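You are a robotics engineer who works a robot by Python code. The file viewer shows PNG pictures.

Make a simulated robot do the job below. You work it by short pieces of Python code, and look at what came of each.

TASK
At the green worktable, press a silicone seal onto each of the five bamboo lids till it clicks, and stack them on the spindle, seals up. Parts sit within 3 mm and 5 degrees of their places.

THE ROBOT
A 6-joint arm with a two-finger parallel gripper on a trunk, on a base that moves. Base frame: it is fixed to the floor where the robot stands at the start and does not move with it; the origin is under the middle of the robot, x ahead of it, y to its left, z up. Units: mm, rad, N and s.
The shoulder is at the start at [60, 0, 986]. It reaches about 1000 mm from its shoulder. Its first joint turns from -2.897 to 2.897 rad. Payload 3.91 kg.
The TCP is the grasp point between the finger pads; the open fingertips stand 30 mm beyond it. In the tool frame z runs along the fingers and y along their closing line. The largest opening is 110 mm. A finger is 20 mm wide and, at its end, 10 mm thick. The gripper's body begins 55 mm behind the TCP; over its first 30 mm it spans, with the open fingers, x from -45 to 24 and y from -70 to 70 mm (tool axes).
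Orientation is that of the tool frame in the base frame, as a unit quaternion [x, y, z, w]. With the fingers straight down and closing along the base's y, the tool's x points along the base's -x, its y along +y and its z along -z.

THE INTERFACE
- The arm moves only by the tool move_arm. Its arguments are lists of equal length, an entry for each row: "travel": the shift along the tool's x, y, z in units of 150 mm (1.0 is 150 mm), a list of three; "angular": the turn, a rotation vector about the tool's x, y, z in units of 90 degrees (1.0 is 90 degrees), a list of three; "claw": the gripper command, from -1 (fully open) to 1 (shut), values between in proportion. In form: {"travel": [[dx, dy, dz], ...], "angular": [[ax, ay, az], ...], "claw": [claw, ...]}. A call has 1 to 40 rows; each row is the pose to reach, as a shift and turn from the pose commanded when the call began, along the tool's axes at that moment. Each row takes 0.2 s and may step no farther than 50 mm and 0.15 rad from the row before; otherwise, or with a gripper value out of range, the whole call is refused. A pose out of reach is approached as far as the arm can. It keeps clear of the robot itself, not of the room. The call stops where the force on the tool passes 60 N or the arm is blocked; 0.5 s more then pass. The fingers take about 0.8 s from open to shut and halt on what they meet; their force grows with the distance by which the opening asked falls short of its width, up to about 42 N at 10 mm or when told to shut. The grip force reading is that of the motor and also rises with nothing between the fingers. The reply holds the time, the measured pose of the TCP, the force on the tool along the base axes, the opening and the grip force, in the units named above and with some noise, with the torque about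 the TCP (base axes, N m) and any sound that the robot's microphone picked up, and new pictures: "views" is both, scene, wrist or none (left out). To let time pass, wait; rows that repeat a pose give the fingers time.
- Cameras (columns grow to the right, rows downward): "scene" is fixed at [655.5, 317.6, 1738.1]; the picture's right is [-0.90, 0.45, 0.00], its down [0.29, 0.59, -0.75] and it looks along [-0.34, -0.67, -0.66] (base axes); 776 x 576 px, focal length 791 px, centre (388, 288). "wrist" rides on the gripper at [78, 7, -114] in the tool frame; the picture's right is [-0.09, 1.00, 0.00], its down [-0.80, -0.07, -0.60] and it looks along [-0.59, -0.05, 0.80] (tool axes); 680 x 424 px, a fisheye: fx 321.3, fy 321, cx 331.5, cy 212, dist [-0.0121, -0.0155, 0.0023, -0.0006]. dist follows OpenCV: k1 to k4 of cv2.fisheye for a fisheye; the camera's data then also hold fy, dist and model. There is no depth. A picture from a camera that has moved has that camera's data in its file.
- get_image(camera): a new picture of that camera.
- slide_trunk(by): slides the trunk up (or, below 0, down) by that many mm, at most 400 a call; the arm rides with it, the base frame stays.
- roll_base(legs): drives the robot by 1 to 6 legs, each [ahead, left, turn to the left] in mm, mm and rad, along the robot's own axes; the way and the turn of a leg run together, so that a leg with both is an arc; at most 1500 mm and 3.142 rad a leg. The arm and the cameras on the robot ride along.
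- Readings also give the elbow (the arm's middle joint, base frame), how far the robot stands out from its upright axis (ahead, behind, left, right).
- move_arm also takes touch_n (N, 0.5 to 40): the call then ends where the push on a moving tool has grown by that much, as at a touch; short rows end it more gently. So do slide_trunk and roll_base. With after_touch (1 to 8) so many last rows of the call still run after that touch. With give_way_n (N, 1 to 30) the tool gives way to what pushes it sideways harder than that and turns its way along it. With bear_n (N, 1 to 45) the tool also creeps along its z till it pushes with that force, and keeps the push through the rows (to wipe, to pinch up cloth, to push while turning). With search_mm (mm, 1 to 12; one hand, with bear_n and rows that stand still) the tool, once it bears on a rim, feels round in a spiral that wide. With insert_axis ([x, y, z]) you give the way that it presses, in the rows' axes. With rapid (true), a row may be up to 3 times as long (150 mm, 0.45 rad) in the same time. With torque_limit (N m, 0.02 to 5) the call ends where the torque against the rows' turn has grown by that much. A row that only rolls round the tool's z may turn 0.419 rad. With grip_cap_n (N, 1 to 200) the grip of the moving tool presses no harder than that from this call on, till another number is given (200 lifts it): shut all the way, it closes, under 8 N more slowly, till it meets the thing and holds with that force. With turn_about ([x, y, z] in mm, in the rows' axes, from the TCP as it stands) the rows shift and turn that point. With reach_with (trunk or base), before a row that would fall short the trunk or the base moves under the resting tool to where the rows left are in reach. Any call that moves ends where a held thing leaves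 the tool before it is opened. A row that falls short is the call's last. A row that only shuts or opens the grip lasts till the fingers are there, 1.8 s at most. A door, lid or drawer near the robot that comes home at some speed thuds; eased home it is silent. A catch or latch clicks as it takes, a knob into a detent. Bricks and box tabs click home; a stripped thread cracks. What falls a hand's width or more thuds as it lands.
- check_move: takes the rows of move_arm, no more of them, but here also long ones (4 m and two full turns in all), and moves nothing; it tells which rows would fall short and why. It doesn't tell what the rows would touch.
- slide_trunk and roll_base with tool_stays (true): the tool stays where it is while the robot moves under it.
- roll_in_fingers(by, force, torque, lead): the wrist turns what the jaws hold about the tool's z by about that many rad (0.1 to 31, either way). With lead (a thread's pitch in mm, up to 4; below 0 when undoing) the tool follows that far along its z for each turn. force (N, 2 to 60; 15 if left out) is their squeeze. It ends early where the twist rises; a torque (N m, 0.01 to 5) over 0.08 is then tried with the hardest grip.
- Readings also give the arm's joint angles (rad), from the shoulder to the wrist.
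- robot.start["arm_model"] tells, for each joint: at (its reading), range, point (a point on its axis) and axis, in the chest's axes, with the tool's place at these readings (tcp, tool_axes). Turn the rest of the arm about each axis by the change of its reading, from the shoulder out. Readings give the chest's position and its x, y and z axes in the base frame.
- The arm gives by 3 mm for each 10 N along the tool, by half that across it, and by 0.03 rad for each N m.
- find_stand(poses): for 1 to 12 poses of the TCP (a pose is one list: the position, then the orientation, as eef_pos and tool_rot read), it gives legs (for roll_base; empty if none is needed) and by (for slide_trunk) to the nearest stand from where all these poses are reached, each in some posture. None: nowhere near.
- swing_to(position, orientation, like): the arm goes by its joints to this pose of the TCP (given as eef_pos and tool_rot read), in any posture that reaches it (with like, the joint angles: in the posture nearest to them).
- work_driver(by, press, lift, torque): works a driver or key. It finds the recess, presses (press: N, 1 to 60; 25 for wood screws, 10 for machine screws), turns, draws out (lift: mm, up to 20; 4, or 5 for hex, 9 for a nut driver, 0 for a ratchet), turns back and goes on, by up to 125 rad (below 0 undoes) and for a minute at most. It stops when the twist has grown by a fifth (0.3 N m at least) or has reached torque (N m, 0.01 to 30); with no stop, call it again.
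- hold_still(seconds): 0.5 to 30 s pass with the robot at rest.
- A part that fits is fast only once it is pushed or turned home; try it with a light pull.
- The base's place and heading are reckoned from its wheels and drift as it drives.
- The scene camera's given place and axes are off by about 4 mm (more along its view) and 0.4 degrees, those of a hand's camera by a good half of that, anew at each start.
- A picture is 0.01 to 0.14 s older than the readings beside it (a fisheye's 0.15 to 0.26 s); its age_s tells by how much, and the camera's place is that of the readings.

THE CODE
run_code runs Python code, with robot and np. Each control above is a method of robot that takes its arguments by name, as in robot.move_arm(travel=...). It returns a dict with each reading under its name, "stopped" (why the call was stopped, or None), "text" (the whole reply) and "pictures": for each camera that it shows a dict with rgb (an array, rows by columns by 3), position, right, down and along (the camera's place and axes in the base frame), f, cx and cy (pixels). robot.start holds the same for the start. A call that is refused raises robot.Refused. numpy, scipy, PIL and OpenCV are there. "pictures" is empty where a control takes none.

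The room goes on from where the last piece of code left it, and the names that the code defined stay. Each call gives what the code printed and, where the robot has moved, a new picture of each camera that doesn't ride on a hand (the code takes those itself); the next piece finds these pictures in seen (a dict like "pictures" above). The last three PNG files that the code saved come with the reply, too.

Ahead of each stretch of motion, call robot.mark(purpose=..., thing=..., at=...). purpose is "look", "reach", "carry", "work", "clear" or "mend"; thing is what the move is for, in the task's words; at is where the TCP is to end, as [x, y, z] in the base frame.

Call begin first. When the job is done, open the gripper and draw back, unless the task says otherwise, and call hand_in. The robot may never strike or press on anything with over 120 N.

Request:
begin()

```text
The code runs in /workdir/runs/start0.
time: 0.0
eef_pos: [-10.4, -468.8, 1072.0]
tool_rot: [0.003, 1.0, 0.0, 0.0]
contact_force: [-0.2, 0.5, 0.6]
wrist_torque: [0.01, -0.01, 0.0]
width: 109.8
gripper_force: 0.2
joint angles: [1.581, 0.41, 0.0, 1.367, 0.0, 1.365, -1.574]
elbow: [60.7, -128.7, 1399.2]
trunk travel left (down, up): [-401.0, 139.0]
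robot x, y, heading: [1.3, 2.4, -0.003]
stands out: [280.0, 280.0, 280.0, 539.0]
chest position: [-0.9, -1.6, 985.2]
chest axes: [[1.0, 0.0, 0.0006], [0.0, 1.0, 0.0014], [-0.0006, -0.0014, 1.0]]
at 0 s; pictures: scene
```

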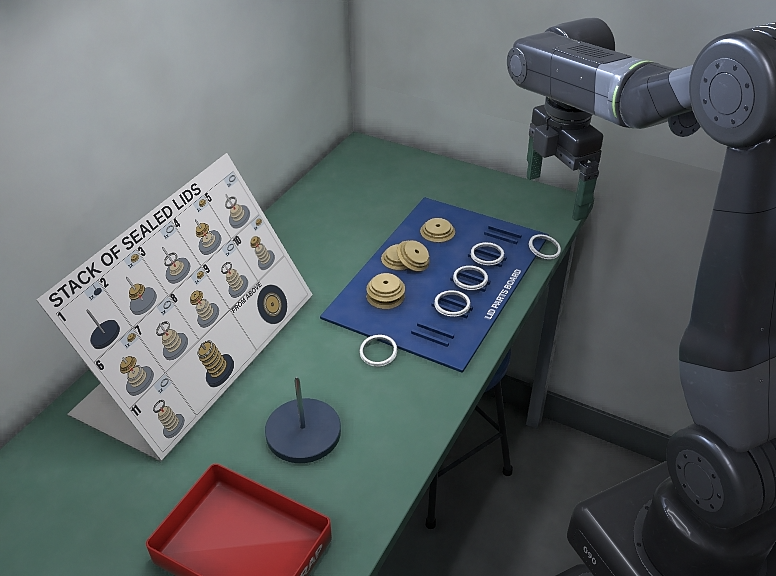

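```python
from PIL import Image
import cv2
print(robot.start.keys())
print(robot.start['text'])
print(robot.start['arm_model'])
s=robot.get_image(camera='scene')
print(s.keys())
p=s['pictures']['scene']
print({k:v for k,v in p.items() if k!='rgb'})
w=robot.get_image(camera='wrist')['pictures']['wrist']
print({k:v for k,v in w.items() if k!='rgb'})
S0=p; W0=w
def crop(img,box,sc,name):
    im=Image.fromarray(img).crop(box); im=im.resize((im.width*sc,im.height*sc),Image.BICUBIC); im.save(name)
crop(p['rgb'],(20,140,330,470),4,'card.png')
crop(p['rgb'],(310,180,580,390),5,'board.png')
crop(w['rgb'],(0,0,680,424),2,'w.png')
```

```text
dict_keys(['stopped', 'text', 'time', 'eef_pos', 'tool_rot', 'contact_force', 'wrist_torque', 'width', 'gripper_force', 'joint angles', 'elbow', 'trunk travel left (down, up)', 'robot x, y, heading', 'stands out', 'chest position', 'chest axes', 'pictures', 'arm_model'])
time: 0.0
eef_pos: [-10.4, -468.8, 1072.0]
tool_rot: [0.003, 1.0, 0.0, 0.0]
contact_force: [-0.2, 0.5, 0.6]
wrist_torque: [0.01, -0.01, 0.0]
width: 109.8
gripper_force: 0.2
joint angles: [1.581, 0.41, 0.0, 1.367, 0.0, 1.365, -1.574]
elbow: [60.7, -128.7, 1399.2]
trunk travel left (down, up): [-401.0, 139.0]
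robot x, y, heading: [1.3, 2.4, -0.003]
stands out: [280.0, 280.0, 280.0, 539.0]
chest position: [-0.9, -1.6, 985.2]
chest axes: [[1.0, 0.0, 0.0006], [0.0, 1.0, 0.0014], [-0.0006, -0.0014, 1.0]]
{'at': [1.58144, 0.41015, 0.0, 1.36712, 0.0, 1.36397, -1.57394], 'range': [[-2.86234, 2.86234], [-1.46608, 2.05949], [0.0, 0.0], [0.03491, 2.6529], [-2.86234, 2.86234], [-2.00713, 2.00713], [-3.00197, 3.00197]], 'point': [[60.5, 1.2, -179.9], [60.6, 1.4, 0.1], [60.1, -49.8, 118.5], [59.5, -123.6, 414.5], [58.4, -226.2, 342.1], [-9.3, -465.2, 292.4], [-9.4, -465.3, 222.4]], 'axis': [[-0.0006, -0.0014, -1.0], [0.9999, -0.0107, -0.0006], [0.0, 0.0, 0.0], [0.9999, -0.0107, -0.0006], [-0.0106, -0.979, -0.2035], [0.9999, -0.0107, -0.0007], [-0.0007, -0.0018, -1.0]], 'slides': [False, False, False, False, False, False, False], 'tcp': [-9.4, -465.5, 87.4], 'tool_axes': [[-1.0, 0.0075, 0.0007], [0.0075, 1.0, -0.0018], [-0.0007, -0.0018, -1.0]]}
dict_keys(['stopped', 'text', 'taken', 'pictures'])
{'position': array([ 655.5,  317.6, 1738.1]), 'right': array([-0.8953,  0.4455,  0.    ]), 'down': array([ 0.2935,  0.5897, -0.7524]), 'along': array([-0.3352, -0.6736, -0.6587]), 'f': 791.3, 'cx': 388.0, 'cy': 288.0, 'age_s': 0.023}
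{'position': array([ -88.7, -462. , 1184.6]), 'right': array([9.470e-02, 9.955e-01, 4.000e-04]), 'down': array([ 0.7997, -0.0763,  0.5955]), 'along': array([ 0.5928, -0.056 , -0.8033]), 'f': 321.3, 'cx': 331.5, 'cy': 212.0, 'fy': 321.0, 'dist': array([-0.0121, -0.0155,  0.0023, -0.0006]), 'model': 'fisheye', 'age_s': 0.248}
at 0 s; pictures: card.png, board.png, w.png
```

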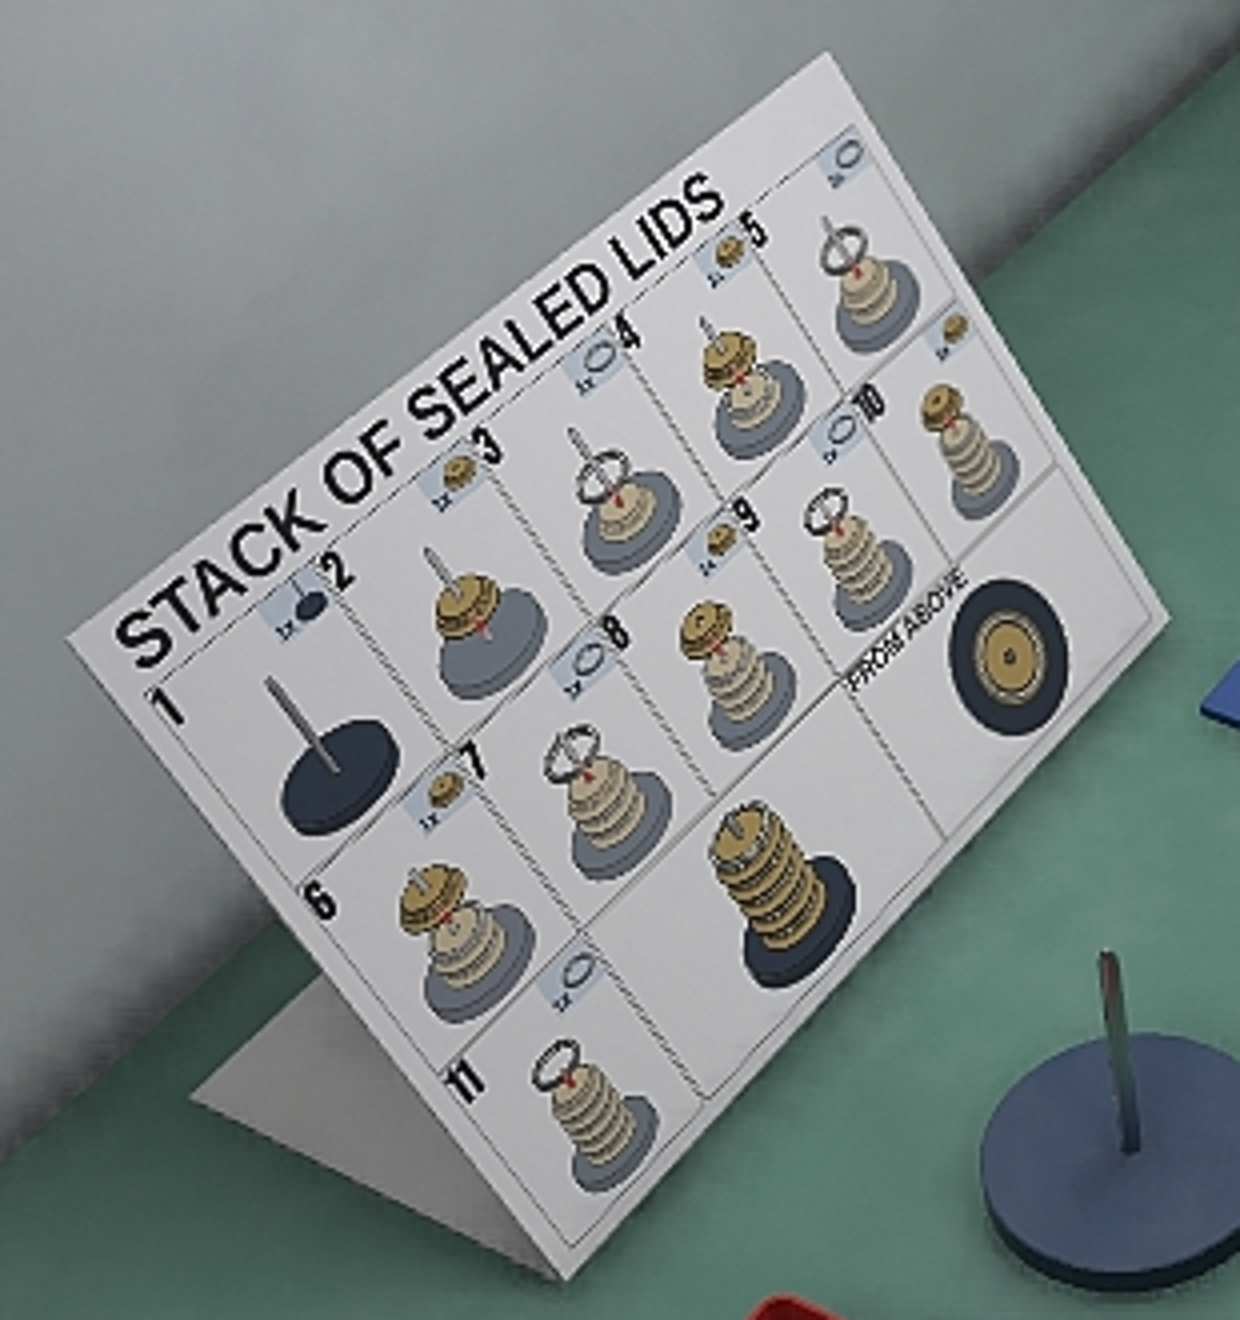

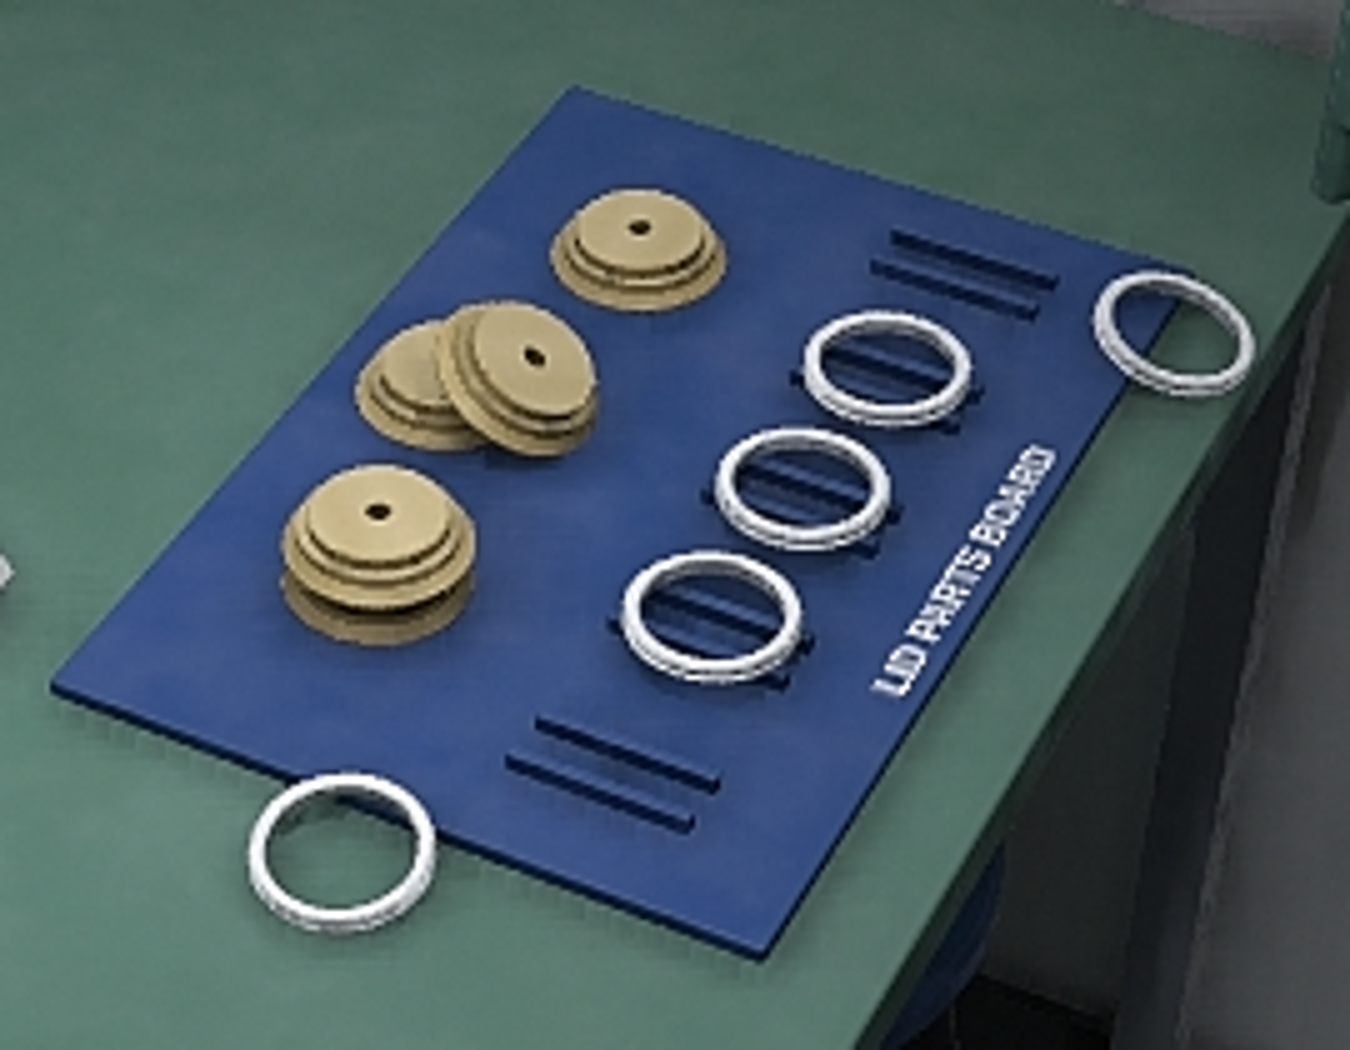

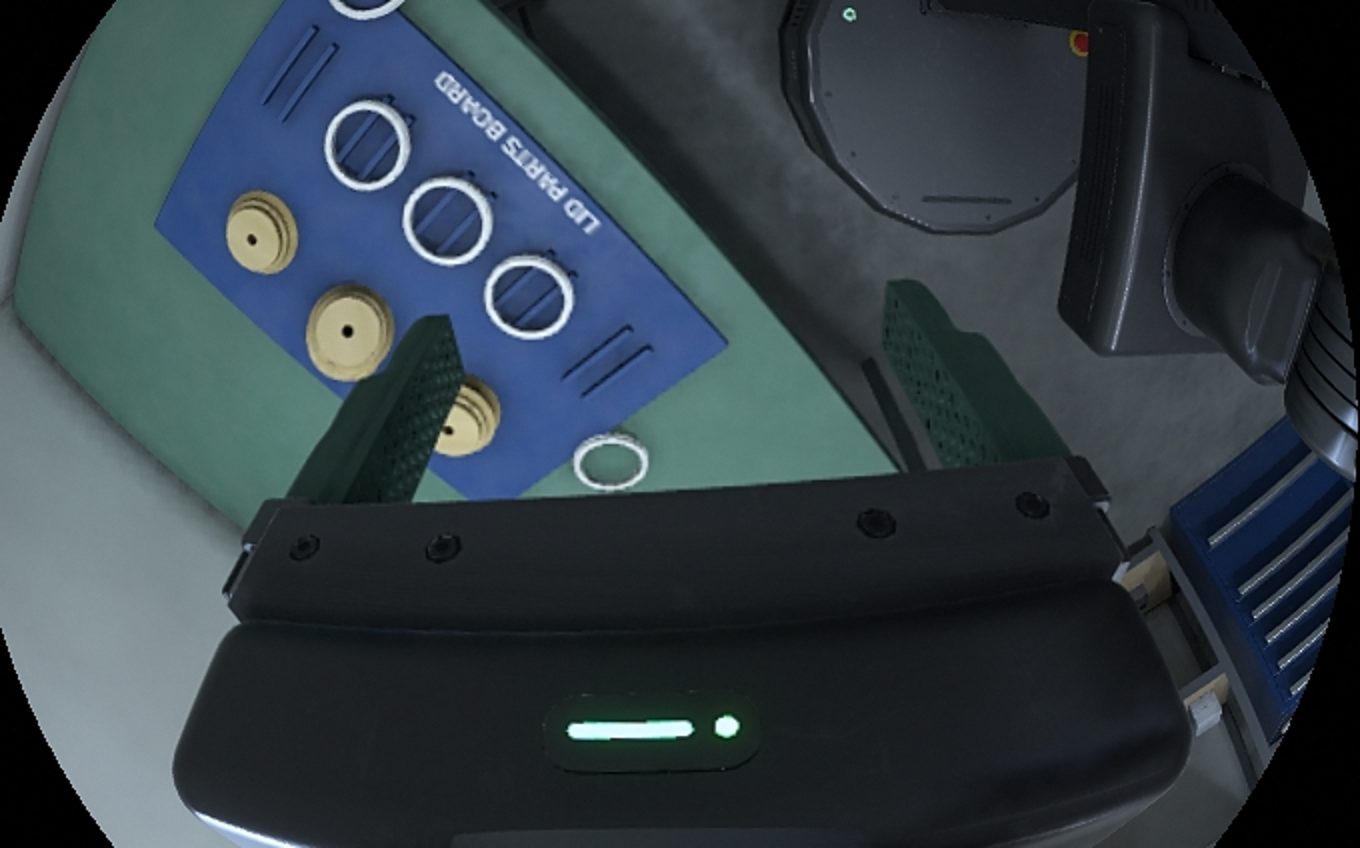

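```python
from scipy.spatial.transform import Rotation as R, Slerp
from scipy.optimize import least_squares
def avg(cam,n=8):
    ps=[robot.get_image(camera=cam)['pictures'][cam] for _ in range(n)]
    o=dict(ps[-1]); o['rgb']=np.clip(np.mean([q['rgb'].astype(float) for q in ps],0)+.5,0,255).astype(np.uint8)
    for k in ['position','right','down','along']: o[k]=np.mean([q[k] for q in ps],0)
    return o
def camR(c):
    M=np.array([c['right'],c['down'],c['along']]).T
    u,s,vt=np.linalg.svd(M); return u@vt
def ray(c,uv):
    uv=np.atleast_2d(np.array(uv,float))
    x=(uv[:,0]-c['cx'])/c['f']; y=(uv[:,1]-c['cy'])/c.get('fy',c['f'])
    if c.get('model')=='fisheye':
        rd=np.hypot(x,y); th=rd.copy(); k=c['dist']
        for _ in range(20): th=rd/(1+k[0]*th**2+k[1]*th**4+k[2]*th**6+k[3]*th**8)
        d=np.stack([np.sin(th)*x/np.maximum(rd,1e-9),np.sin(th)*y/np.maximum(rd,1e-9),np.cos(th)],1)
    else:
        d=np.stack([x,y,np.ones_like(x)],1); d/=np.linalg.norm(d,axis=1)[:,None]
    return d@camR(c).T
def proj(c,P):
    P=np.atleast_2d(np.array(P,float)); q=(P-c['position'])@camR(c)
    if c.get('model')=='fisheye':
        r=np.hypot(q[:,0],q[:,1]); th=np.arctan2(r,q[:,2]); k=c['dist']
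        rd=th*(1+k[0]*th**2+k[1]*th**4+k[2]*th**6+k[3]*th**8)
        x=rd*q[:,0]/np.maximum(r,1e-9); y=rd*q[:,1]/np.maximum(r,1e-9)
    else: x=q[:,0]/q[:,2]; y=q[:,1]/q[:,2]
    return np.stack([x*c['f']+c['cx'],y*c.get('fy',c['f'])+c['cy']],1)
def onz(c,uv,z):
    d=ray(c,uv); t=(z-c['position'][2])/d[:,2]; return c['position']+d*t[:,None]
def tri(obs):
    A=np.zeros((3,3)); b=np.zeros(3)
    for c,uv in obs:
        d=ray(c,uv)[0]; M=np.eye(3)-np.outer(d,d); A+=M; b+=M@c['position']
    P=np.linalg.solve(A,b)
    return P,[np.round(proj(c,P)[0]-uv,1) for c,uv in obs]
from PIL import ImageDraw
def cropg(img,box,sc,name,step=10,pts=None,curves=None):
    im=Image.fromarray(img).crop(box); im=im.resize((im.width*sc,im.height*sc),Image.BICUBIC)
    d=ImageDraw.Draw(im)
    f=lambda u,v:((u-box[0]+.5)*sc,(v-box[1]+.5)*sc)
    if step:
        for u in range((box[0]//step+1)*step,box[2],step):
            x,_=f(u,0); d.line([(x,0),(x,8)],fill=(255,255,0)); d.text((x+2,8),str(u),fill=(255,255,0))
        for v in range((box[1]//step+1)*step,box[3],step):
            _,y=f(0,v); d.line([(0,y),(8,y)],fill=(255,255,0)); d.text((10,y-5),str(v),fill=(255,255,0))
    if pts is not None:
        for u,v in pts:
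            x,y=f(u,v); d.ellipse([x-1.2,y-1.2,x+1.2,y+1.2],fill=(255,0,0))
    if curves is not None:
        for cv in curves: d.line([f(u,v) for u,v in cv],fill=(255,0,255),width=1)
    if name: im.save(name)
    return im
np.set_printoptions(precision=2,suppress=True)
S0=avg('scene',12); W0=avg('wrist',12)
cropg(S0['rgb'],(355,205,475,320),10,'a.png')
cropg(W0['rgb'],(100,40,300,240),6,'b.png')
cropg(S0['rgb'],(250,325,410,475),8,'c.png')
```

```text
at 0 s; pictures: a.png, b.png, c.png
```

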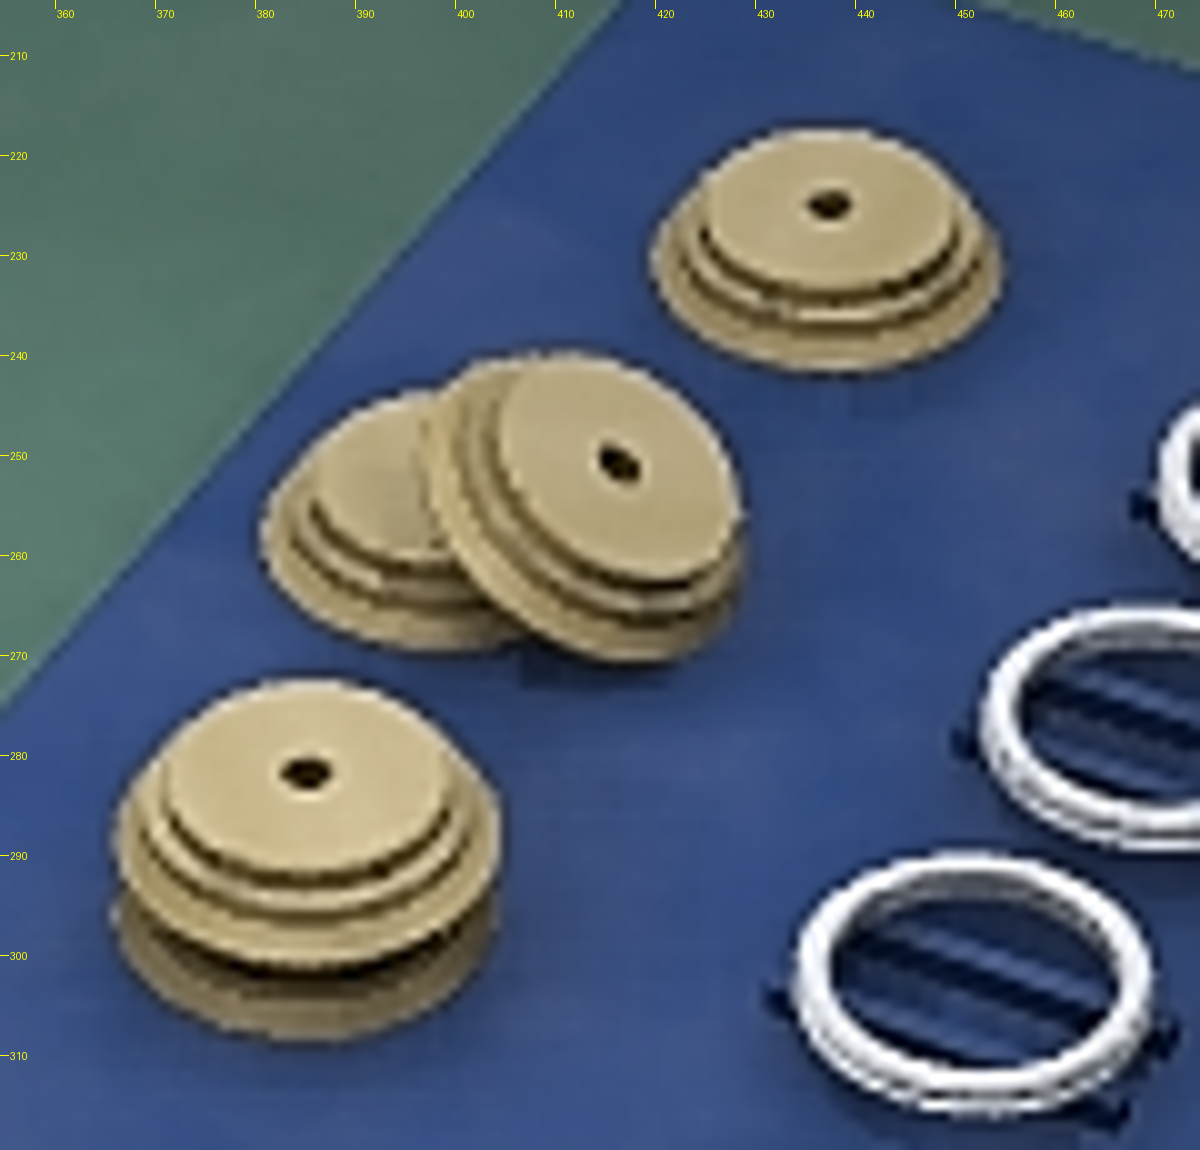

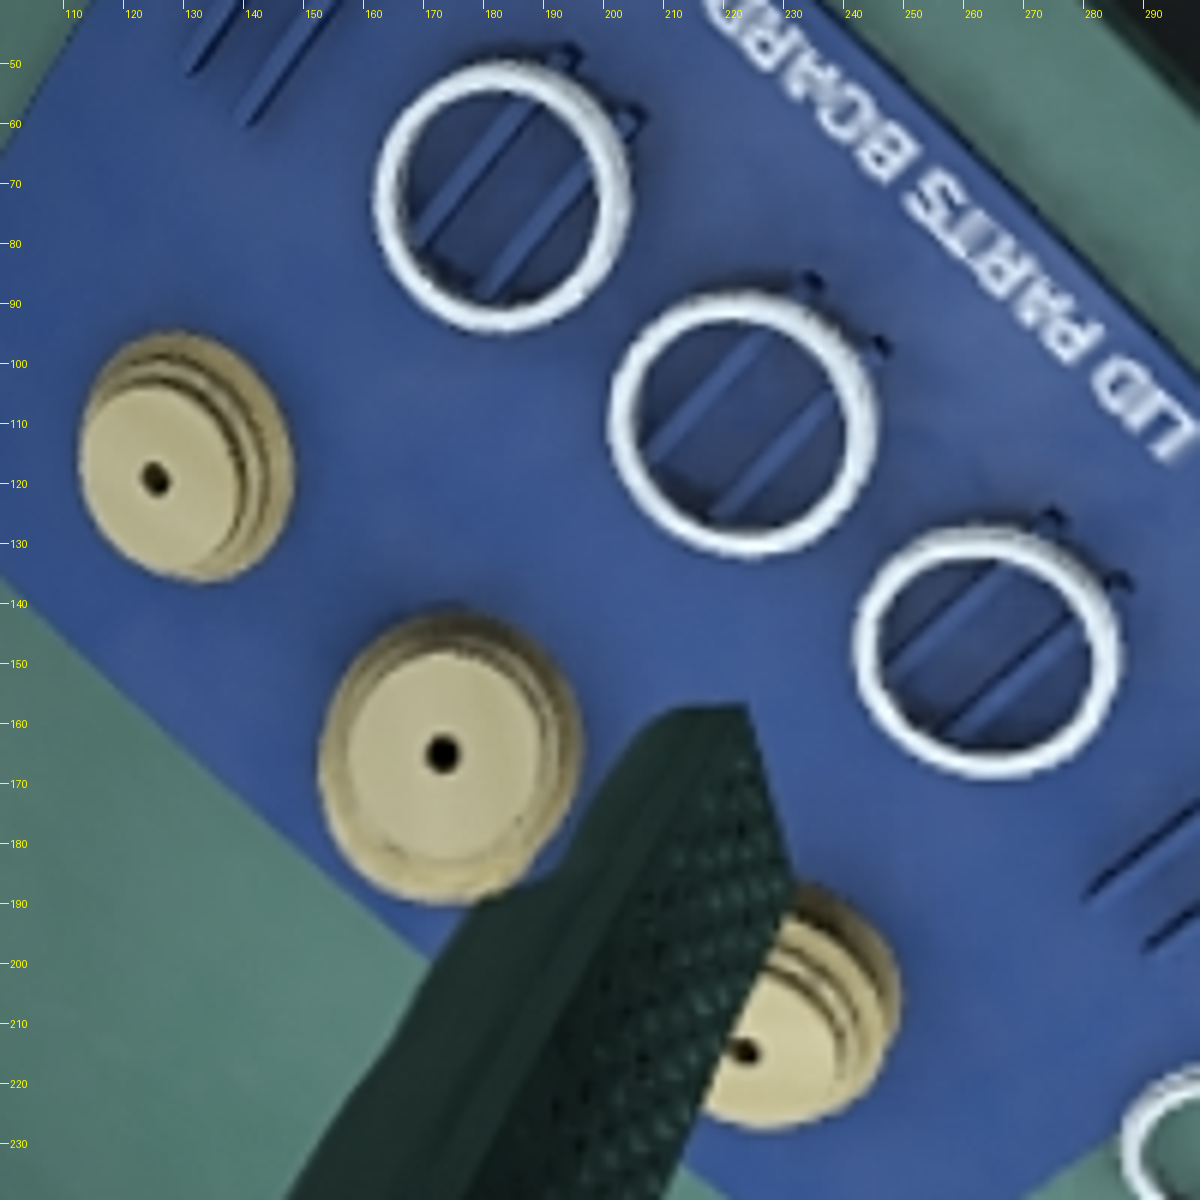

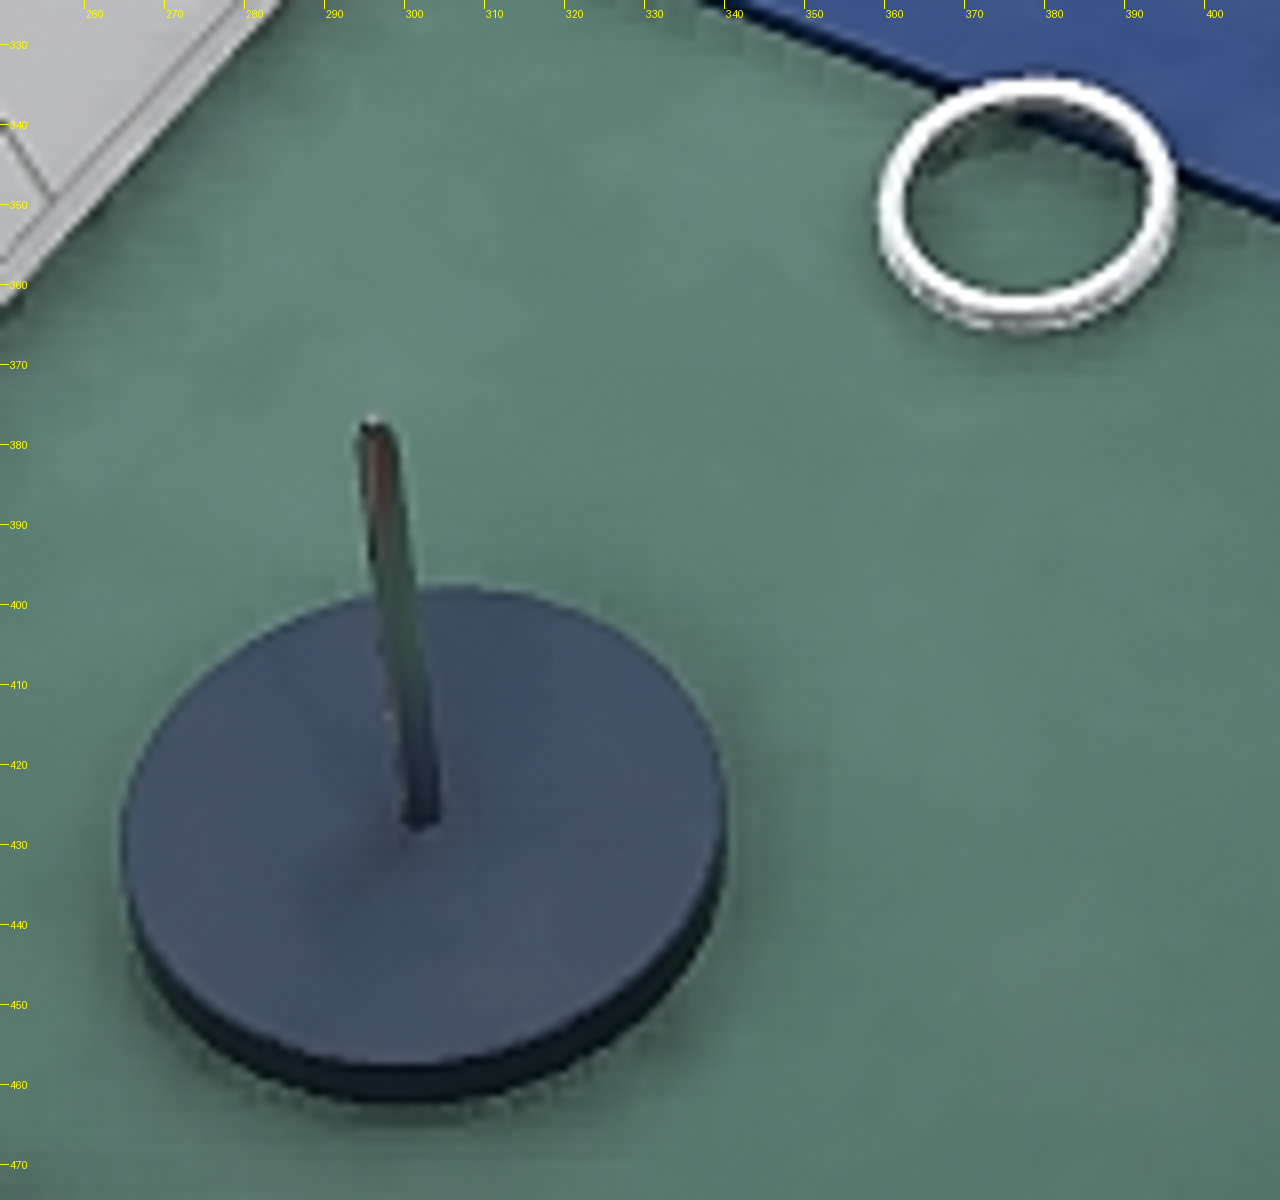

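```python
pairs={'L1':((437.4,224.9),(125.3,119.3)),'Ltilt':((416.4,250.8),(173.2,165.1)),'Ltop':((385.1,281.8),(223.7,214.7)),
'bc_near':((462.3,370.3),(363.5,172.3)),'bc_far':((424.3,196.8),(77,111.5)),
'r2':((487.3,252.2),(182.5,72.3)),'r3':((470.1,276),(222.7,110.4)),'r4':((451.9,301.4),(263.3,148.7)),'r5':((378,348.5),(305.3,231.2))}
for k,(a,b) in pairs.items():
    P,e=tri([(S0,a),(W0,b)]); print(k,P,e)
cropg(S0['rgb'],(425,215,575,345),8,'a.png')
cropg(W0['rgb'],(260,140,380,260),9,'b.png')
cropg(S0['rgb'],(185,275,300,400),9,'c.png')
```

```text
L1 [   2.22 -774.13  794.42] [array([0.1, 0.1]), array([-0.1,  0.1])]
Ltilt [  85.05 -708.54  805.16] [array([-0.1, -0.1]), array([ 0.1, -0.1])]
Ltop [ 178.89 -652.67  807.15] [array([-0.2, -0.2]), array([ 0.3, -0.2])]
bc_near [ 146.31 -434.49  770.32] [array([-1.6, -0.9]), array([ 1.5, -1.4])]
bc_far [ -33.21 -891.92  776.69] [array([0.3, 0.7]), array([-0.7,  0.6])]
r2 [ -41.95 -658.87  792.51] [array([-0.3, -0.3]), array([ 0.5, -0.5])]
r3 [  22.04 -615.77  789.84] [array([-0.4, -0.3]), array([ 0.5, -0.5])]
r4 [  86.25 -571.74  788.11] [array([-0.5, -0.4]), array([ 0.6, -0.6])]
r5 [ 249.7  -537.42  773.49] [array([-0.3, -0.3]), array([ 0.3, -0.3])]
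at 0 s; pictures: a.png, b.png, c.png
```

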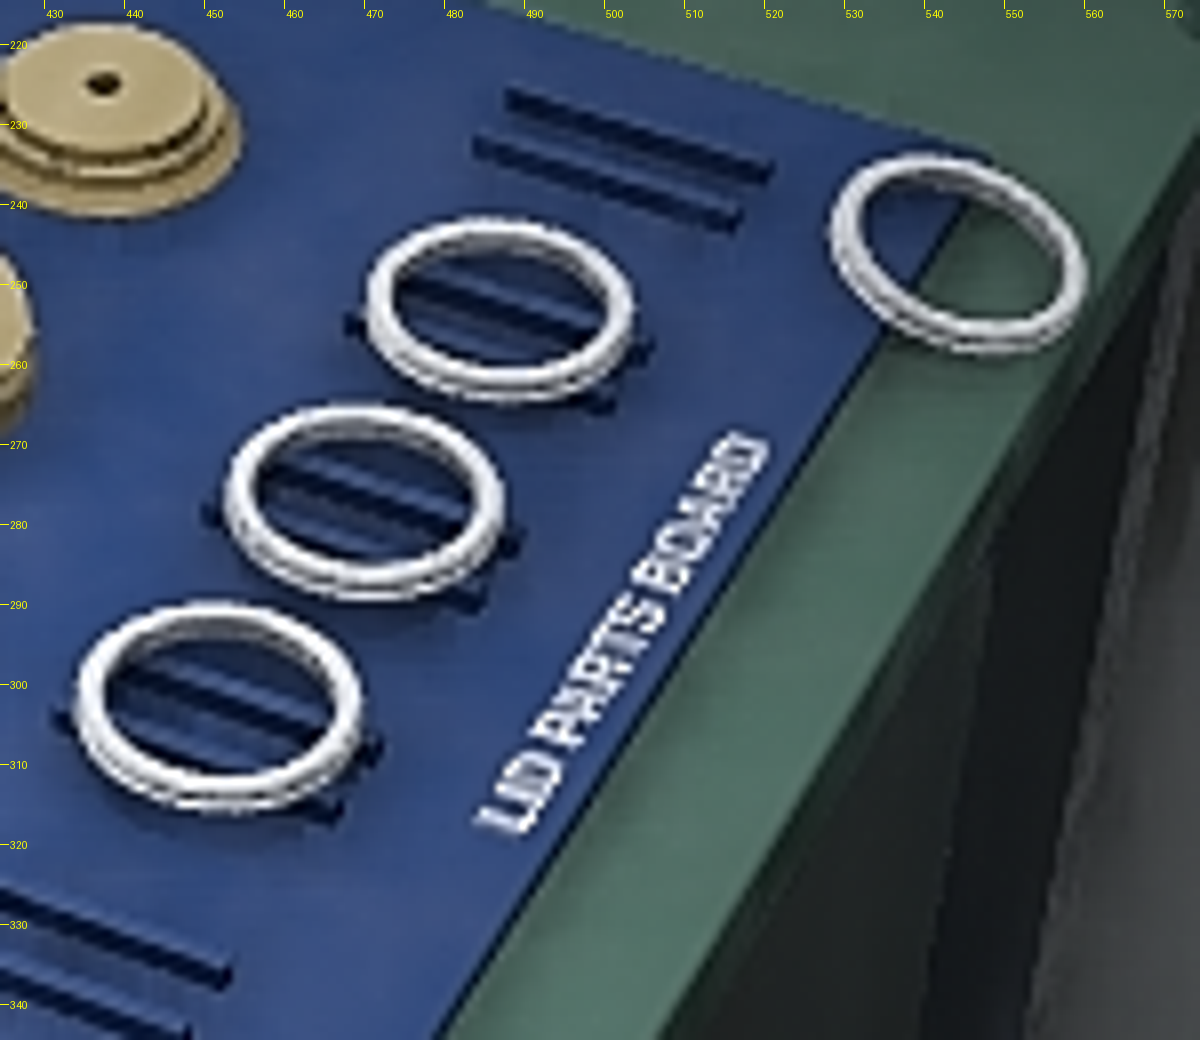

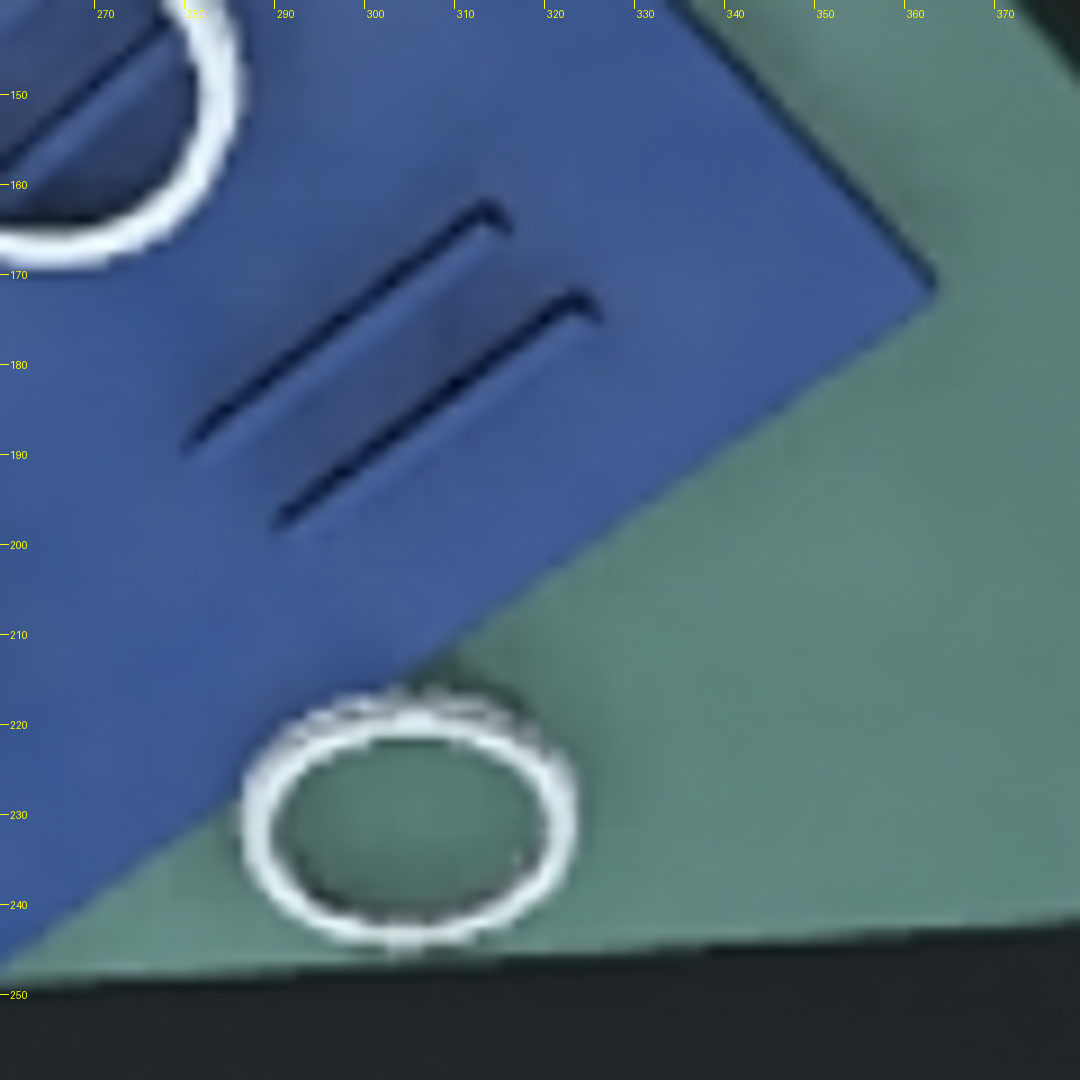

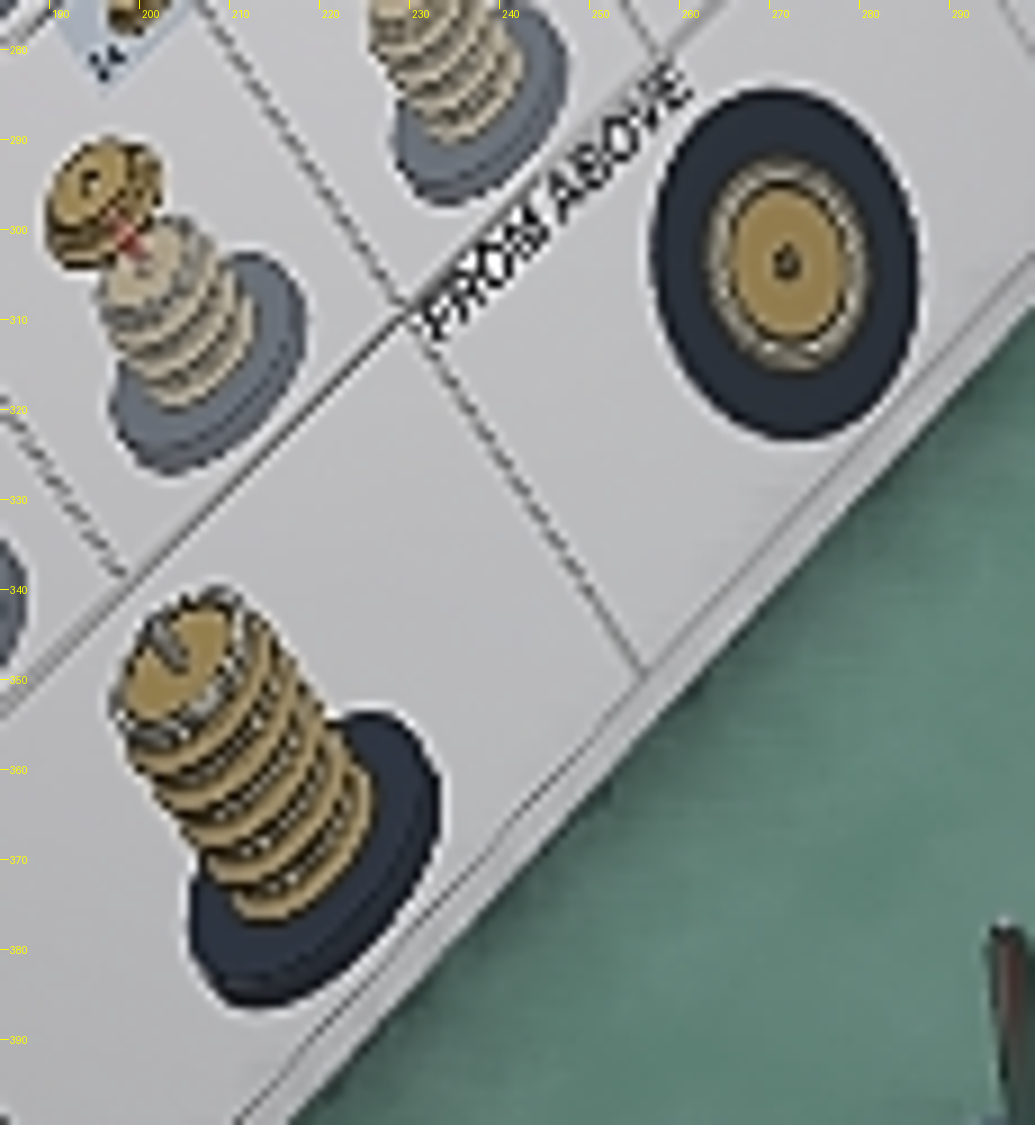

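```python
for zb in (770,775):
    B=onz(S0,(302.1,426.3),zb)[0]
    hs=np.arange(60,160,.5); pp=proj(S0,[B+[0,0,h] for h in hs]); i=np.argmin(abs(pp[:,1]-376.8))
    print(B,hs[i],pp[i], np.linalg.norm(onz(S0,(264.6,429),zb)-onz(S0,(340,425),zb)))
    E=onz(S0,(299,457.3),zb)[0]; print(proj(S0,[E,E-[0,0,10],E-[0,0,12]]))
for nm,a,b,z in [('flange',(365.6,288),(404.7,288),793),('mid',(368.5,286),(401.8,286),800),('top',(371,281.8),(399.6,281.8),807),('hole',(382.5,281.8),(387.7,281.8),807),('ringO',(433.7,301.5),(469.9,302.5),786),('ringI',(437.7,301),(466,302),786)]:
    print(nm,np.linalg.norm(onz(S0,a,z)-onz(S0,b,z)))
print('card',onz(S0,[(163,460),(313,296)],765))
print('tray',onz(S0,[(216,463),(331,519)],795))
print('edge',onz(S0,[(593,200),(372,572)],765))
print('r1',onz(S0,[(544.3,245)],783))
cropg(W0['rgb'],(120,120,560,270),3,'a.png',step=20)
cropg(S0['rgb'],(495,20,640,235),5,'b.png')
```

```text
[ 426.75 -440.64  770.  ] 113.0 [296.54 376.78] 116.26621217489958
[[299.   457.3 ]
 [299.49 461.37]
 [299.59 462.18]]
[ 427.93 -436.72  775.  ] 112.5 [296.54 376.74] 115.66572559203159
[[299.   457.3 ]
 [299.5  461.4 ]
 [299.59 462.21]]
flange 70.89612221864749
mid 60.10587915863423
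top 51.55070694834701
hole 9.37285593275175
ringO 64.70721879724292
ringI 50.61375780718384
card [[ 635.57 -477.82  765.  ]
 [ 294.23 -719.12  765.  ]]
tray [[ 568.98 -413.96  795.  ]
 [ 456.83 -255.28  795.  ]]
edge [[-359.46 -737.98  765.  ]
 [ 433.62 -175.86  765.  ]]
r1 [[-160.71 -637.24  783.  ]]
at 0 s; pictures: a.png, b.png
```

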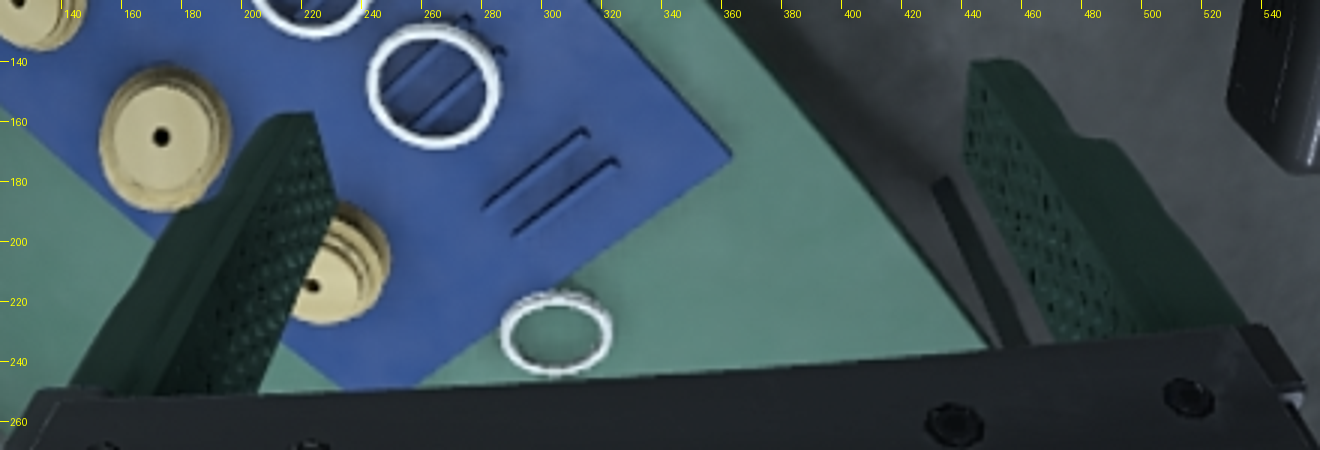

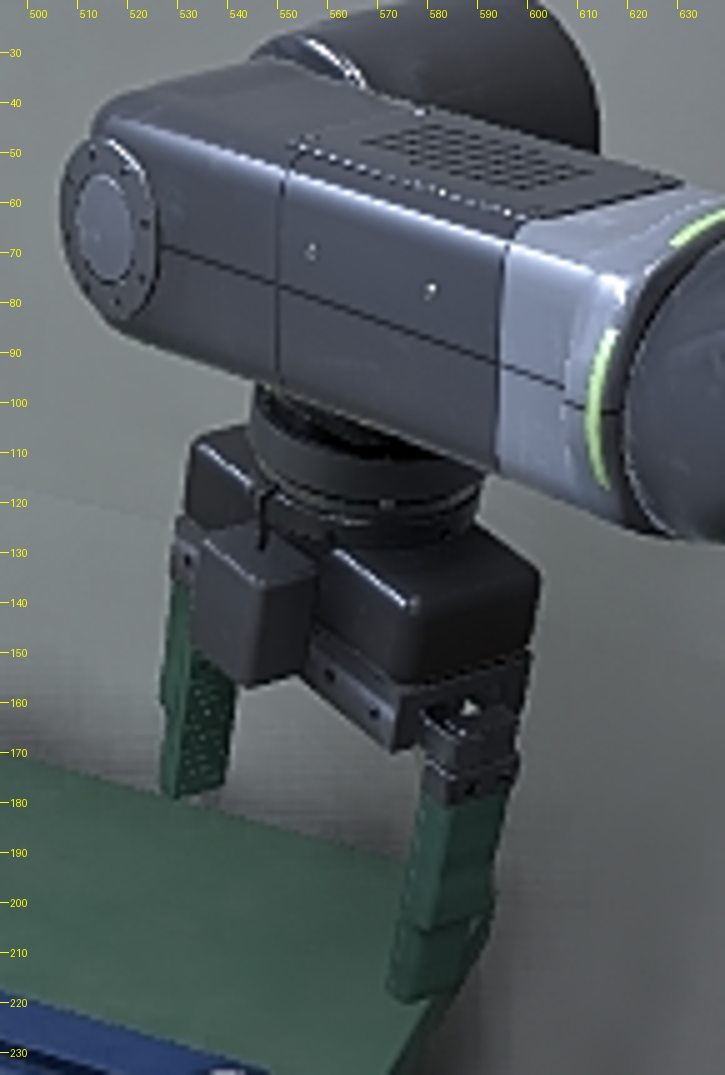

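```python
def ori(psi,th,n=(0,0,1)):
    n=np.array(n,float); n/=np.linalg.norm(n)
    h=np.array([np.cos(np.radians(psi)),np.sin(np.radians(psi)),0]); h-=n*(h@n); h/=np.linalg.norm(h)
    t=np.radians(th); x=np.cos(t)*h+np.sin(t)*n; z=np.sin(t)*h-np.cos(t)*n
    return R.from_matrix(np.array([x,np.cross(z,x),z]).T)
def tcp_for(P,Rt,g): return np.array(P,float)-Rt.apply(g)
poses={'Ltop':((179,-653,792),ori(165,25)),'sp':((428,-437,778),ori(165,25)),'sphi':((428,-437,920),ori(165,25)),'spv':((428,-437,815),ori(165,0)),'spvhi':((428,-437,920),ori(165,0)),
'r4':((86,-572,783),ori(165,25)),'r3':((22,-616,783),ori(165,25)),'r2':((-42,-659,783),ori(165,0)),'r1':((-160,-637,775),ori(165,0)),'r5':((250,-537,770),ori(165,0)),
'L1':((2,-774,776),ori(165,0)),'L1hi':((2,-774,860),ori(165,0)),'Lt':((92,-716,792),ori(140,0)),'Lu':((105,-745,776),ori(165,0)),'Luhi':((105,-745,860),ori(165,0))}
for k,(P,Rt) in poses.items():
    r=robot.find_stand(poses=[list(tcp_for(P,Rt,(0,0,27)))+list(Rt.as_quat())]); print(k,r['text'].replace('\n',' | '))
ps=[robot.get_image(camera='wrist') for _ in range(6)]
for q in ps: print(q['pictures']['wrist']['position'],q['pictures']['wrist']['along']*100,q['taken'])
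print(ps[0]['text'])
```

```text
Ltop legs: [[75.0, -75.0, 0.0]] | by: 0.0
sp legs: [[0.0, -75.0, 0.0]] | by: 0.0
sphi legs: [[75.0, 0.0, 0.0]] | by: 0.0
spv legs: [] | by: 0.0
spvhi legs: [] | by: 0.0
r4 legs: [] | by: 0.0
r3 legs: [[0.0, -75.0, 0.0]] | by: 0.0
r2 legs: [[0.0, -75.0, 0.0]] | by: 0.0
r1 legs: [[0.0, -75.0, 0.0]] | by: 0.0
r5 legs: [] | by: 0.0
L1 legs: [[0.0, -150.0, 0.0]] | by: 0.0
L1hi legs: [[-75.0, -150.0, 0.0]] | by: 0.0
Lt legs: [[0.0, -75.0, 0.0]] | by: 0.0
Lu legs: [[0.0, -150.0, 0.0]] | by: 0.0
Luhi legs: [[0.0, -150.0, 0.0]] | by: 0.0
[ -88.7 -462.  1184.6] [ 59.28  -5.6  -80.33] 
[ -88.7 -462.  1184.6] [ 59.28  -5.6  -80.33] 
[ -88.7 -462.  1184.6] [ 59.28  -5.6  -80.33] 
[ -88.7 -462.  1184.6] [ 59.28  -5.6  -80.33] 
[ -88.7 -462.  1184.6] [ 59.28  -5.6  -80.33] 
[ -88.7 -462.  1184.6] [ 59.28  -5.6  -80.33] 
taken
at 0 s; pictures: scene
```

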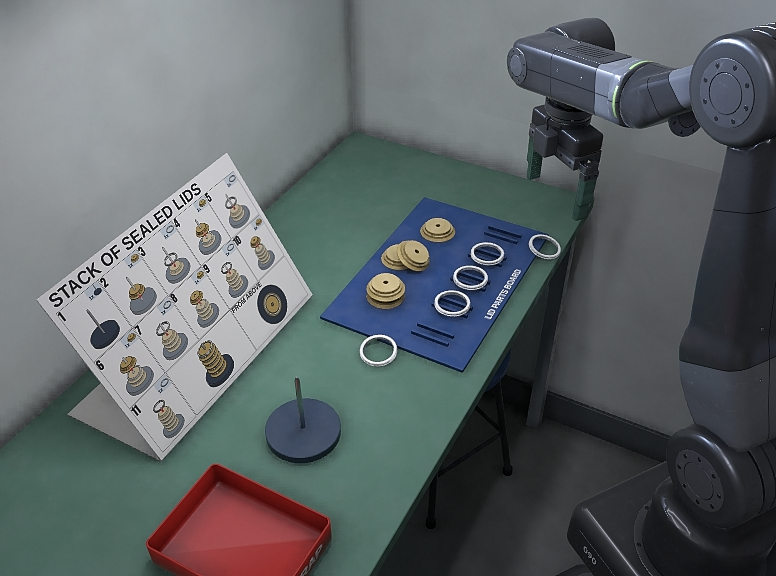

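```python
AM=robot.start['arm_model']
def fk(q):
    T=np.eye(4)
    for i in range(7):
        ax=np.array(AM['axis'][i]); 
        if np.linalg.norm(ax)<.5: continue
        Rm=R.from_rotvec(ax/np.linalg.norm(ax)*(q[i]-AM['at'][i])).as_matrix(); p=np.array(AM['point'][i])
        M=np.eye(4); M[:3,:3]=Rm; M[:3,3]=p-Rm@p; T=T@M
    return T[:3,:3]@np.array(AM['tcp'])+T[:3,3], R.from_matrix(T[:3,:3]@np.array(AM['tool_axes']).T)
def ik(P,Rt,chest=(-0.9,-1.6,985.2),q0=None):
    idx=[0,1,3,4,5,6]; q0=np.array(AM['at'] if q0 is None else q0,float); rg=np.array(AM['range'])[idx]
    def f(x):
        q=q0.copy(); q[idx]=x; p,r=fk(q); return np.r_[p+chest-P,200*(r*Rt.inv()).as_rotvec()]
    s=least_squares(f,q0[idx],bounds=(rg[:,0],rg[:,1])); return s.x,np.linalg.norm(s.fun)
last=robot.start
def cur(): return np.array(last['eef_pos'],float),R.from_quat(last['tool_rot'])
def chk(P,Rt):
    p0,r0=cur()
    return robot.check_move(travel=[list(r0.inv().apply(P-p0)/150)],angular=[list((r0.inv()*Rt).as_rotvec()/(np.pi/2))],claw=[-1])['text'].replace('\n',' | ')
for k,(P,Rt) in poses.items():
    T=tcp_for(P,Rt,(0,0,27)); print(k,*ik(T,Rt),chk(T,Rt)[:200])
ks=['Ltop','sp','sphi','spvhi','r4','r3','r1','r5','L1','L1hi','Lt','Luhi']
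print(robot.find_stand(poses=[list(tcp_for(poses[k][0],poses[k][1],(0,0,27)))+list(poses[k][1].as_quat()) for k in ks])['text'])
print(onz(S0,[(508,474),(431,528),(534,427)],0))
cropg(S0['rgb'],(400,300,776,576),3,'a.png',step=20)
cropg(W0['rgb'],(230,0,680,300),3,'b.png',step=20)
```

```text
Ltop [ 1.18  1.24  0.75 -0.34  1.44 -0.82] 2.535698777713041e-13 every row is in reach
sp [ 0.69  1.13  1.01 -0.18  1.41 -0.36] 1.9955561298767616e-13 every row is in reach
sphi [ 0.69  0.95  0.93 -0.17  1.66 -0.41] 1.3440981046909547e-13 every row is in reach
spv [ 0.76  0.89  1.3   0.    0.96 -0.5 ] 2.981333242703568e-13 every row is in reach
spvhi [ 0.76  0.74  1.22  0.    1.18 -0.5 ] 2.943160556126246e-13 every row is in reach
r4 [ 1.27  1.05  1.23 -0.4   1.14 -0.79] 1.755480301165904e-13 every row is in reach
r3 [ 1.39  1.11  1.09 -0.43  1.18 -0.92] 1.880944892598661e-13 every row is in reach
r2 [ 1.63  1.11  0.92  0.    1.11 -1.36] 6.227846672399115e-13 every row is in reach
r1 [ 1.81  1.14  0.89  0.    1.11 -1.54] 4.924959876680201e-11 every row is in reach
r5 [ 1.12  0.96  1.31  0.    0.87 -0.85] 2.676483062655278e-13 every row is in reach
L1 [ 1.56  1.44  0.23  0.    1.48 -1.3 ] 1.185505032581398e-13 every row is in reach
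L1hi [ 1.56  1.37  0.15  0.    1.63 -1.3 ] 2.876640890847144e-13 every row is in reach
Lt [ 1.43  1.22  0.66  0.    1.26 -0.74] 2.3566198723781754e-13 every row is in reach
Lu [ 1.42  1.32  0.48  0.    1.34 -1.16] 2.814369019220966e-13 every row is in reach
Luhi [ 1.42  1.24  0.43  0.    1.48 -1.16] 4.1069318745711597e-13 every row is in reach
legs: [[0.0, -150.0, 0.0]]
by: 0.0
[[-180.68 -654.73    0.  ]
 [  77.7  -604.53    0.  ]
 [-330.89 -754.48   -0.  ]]
at 0 s; pictures: scene, a.png, b.png
```

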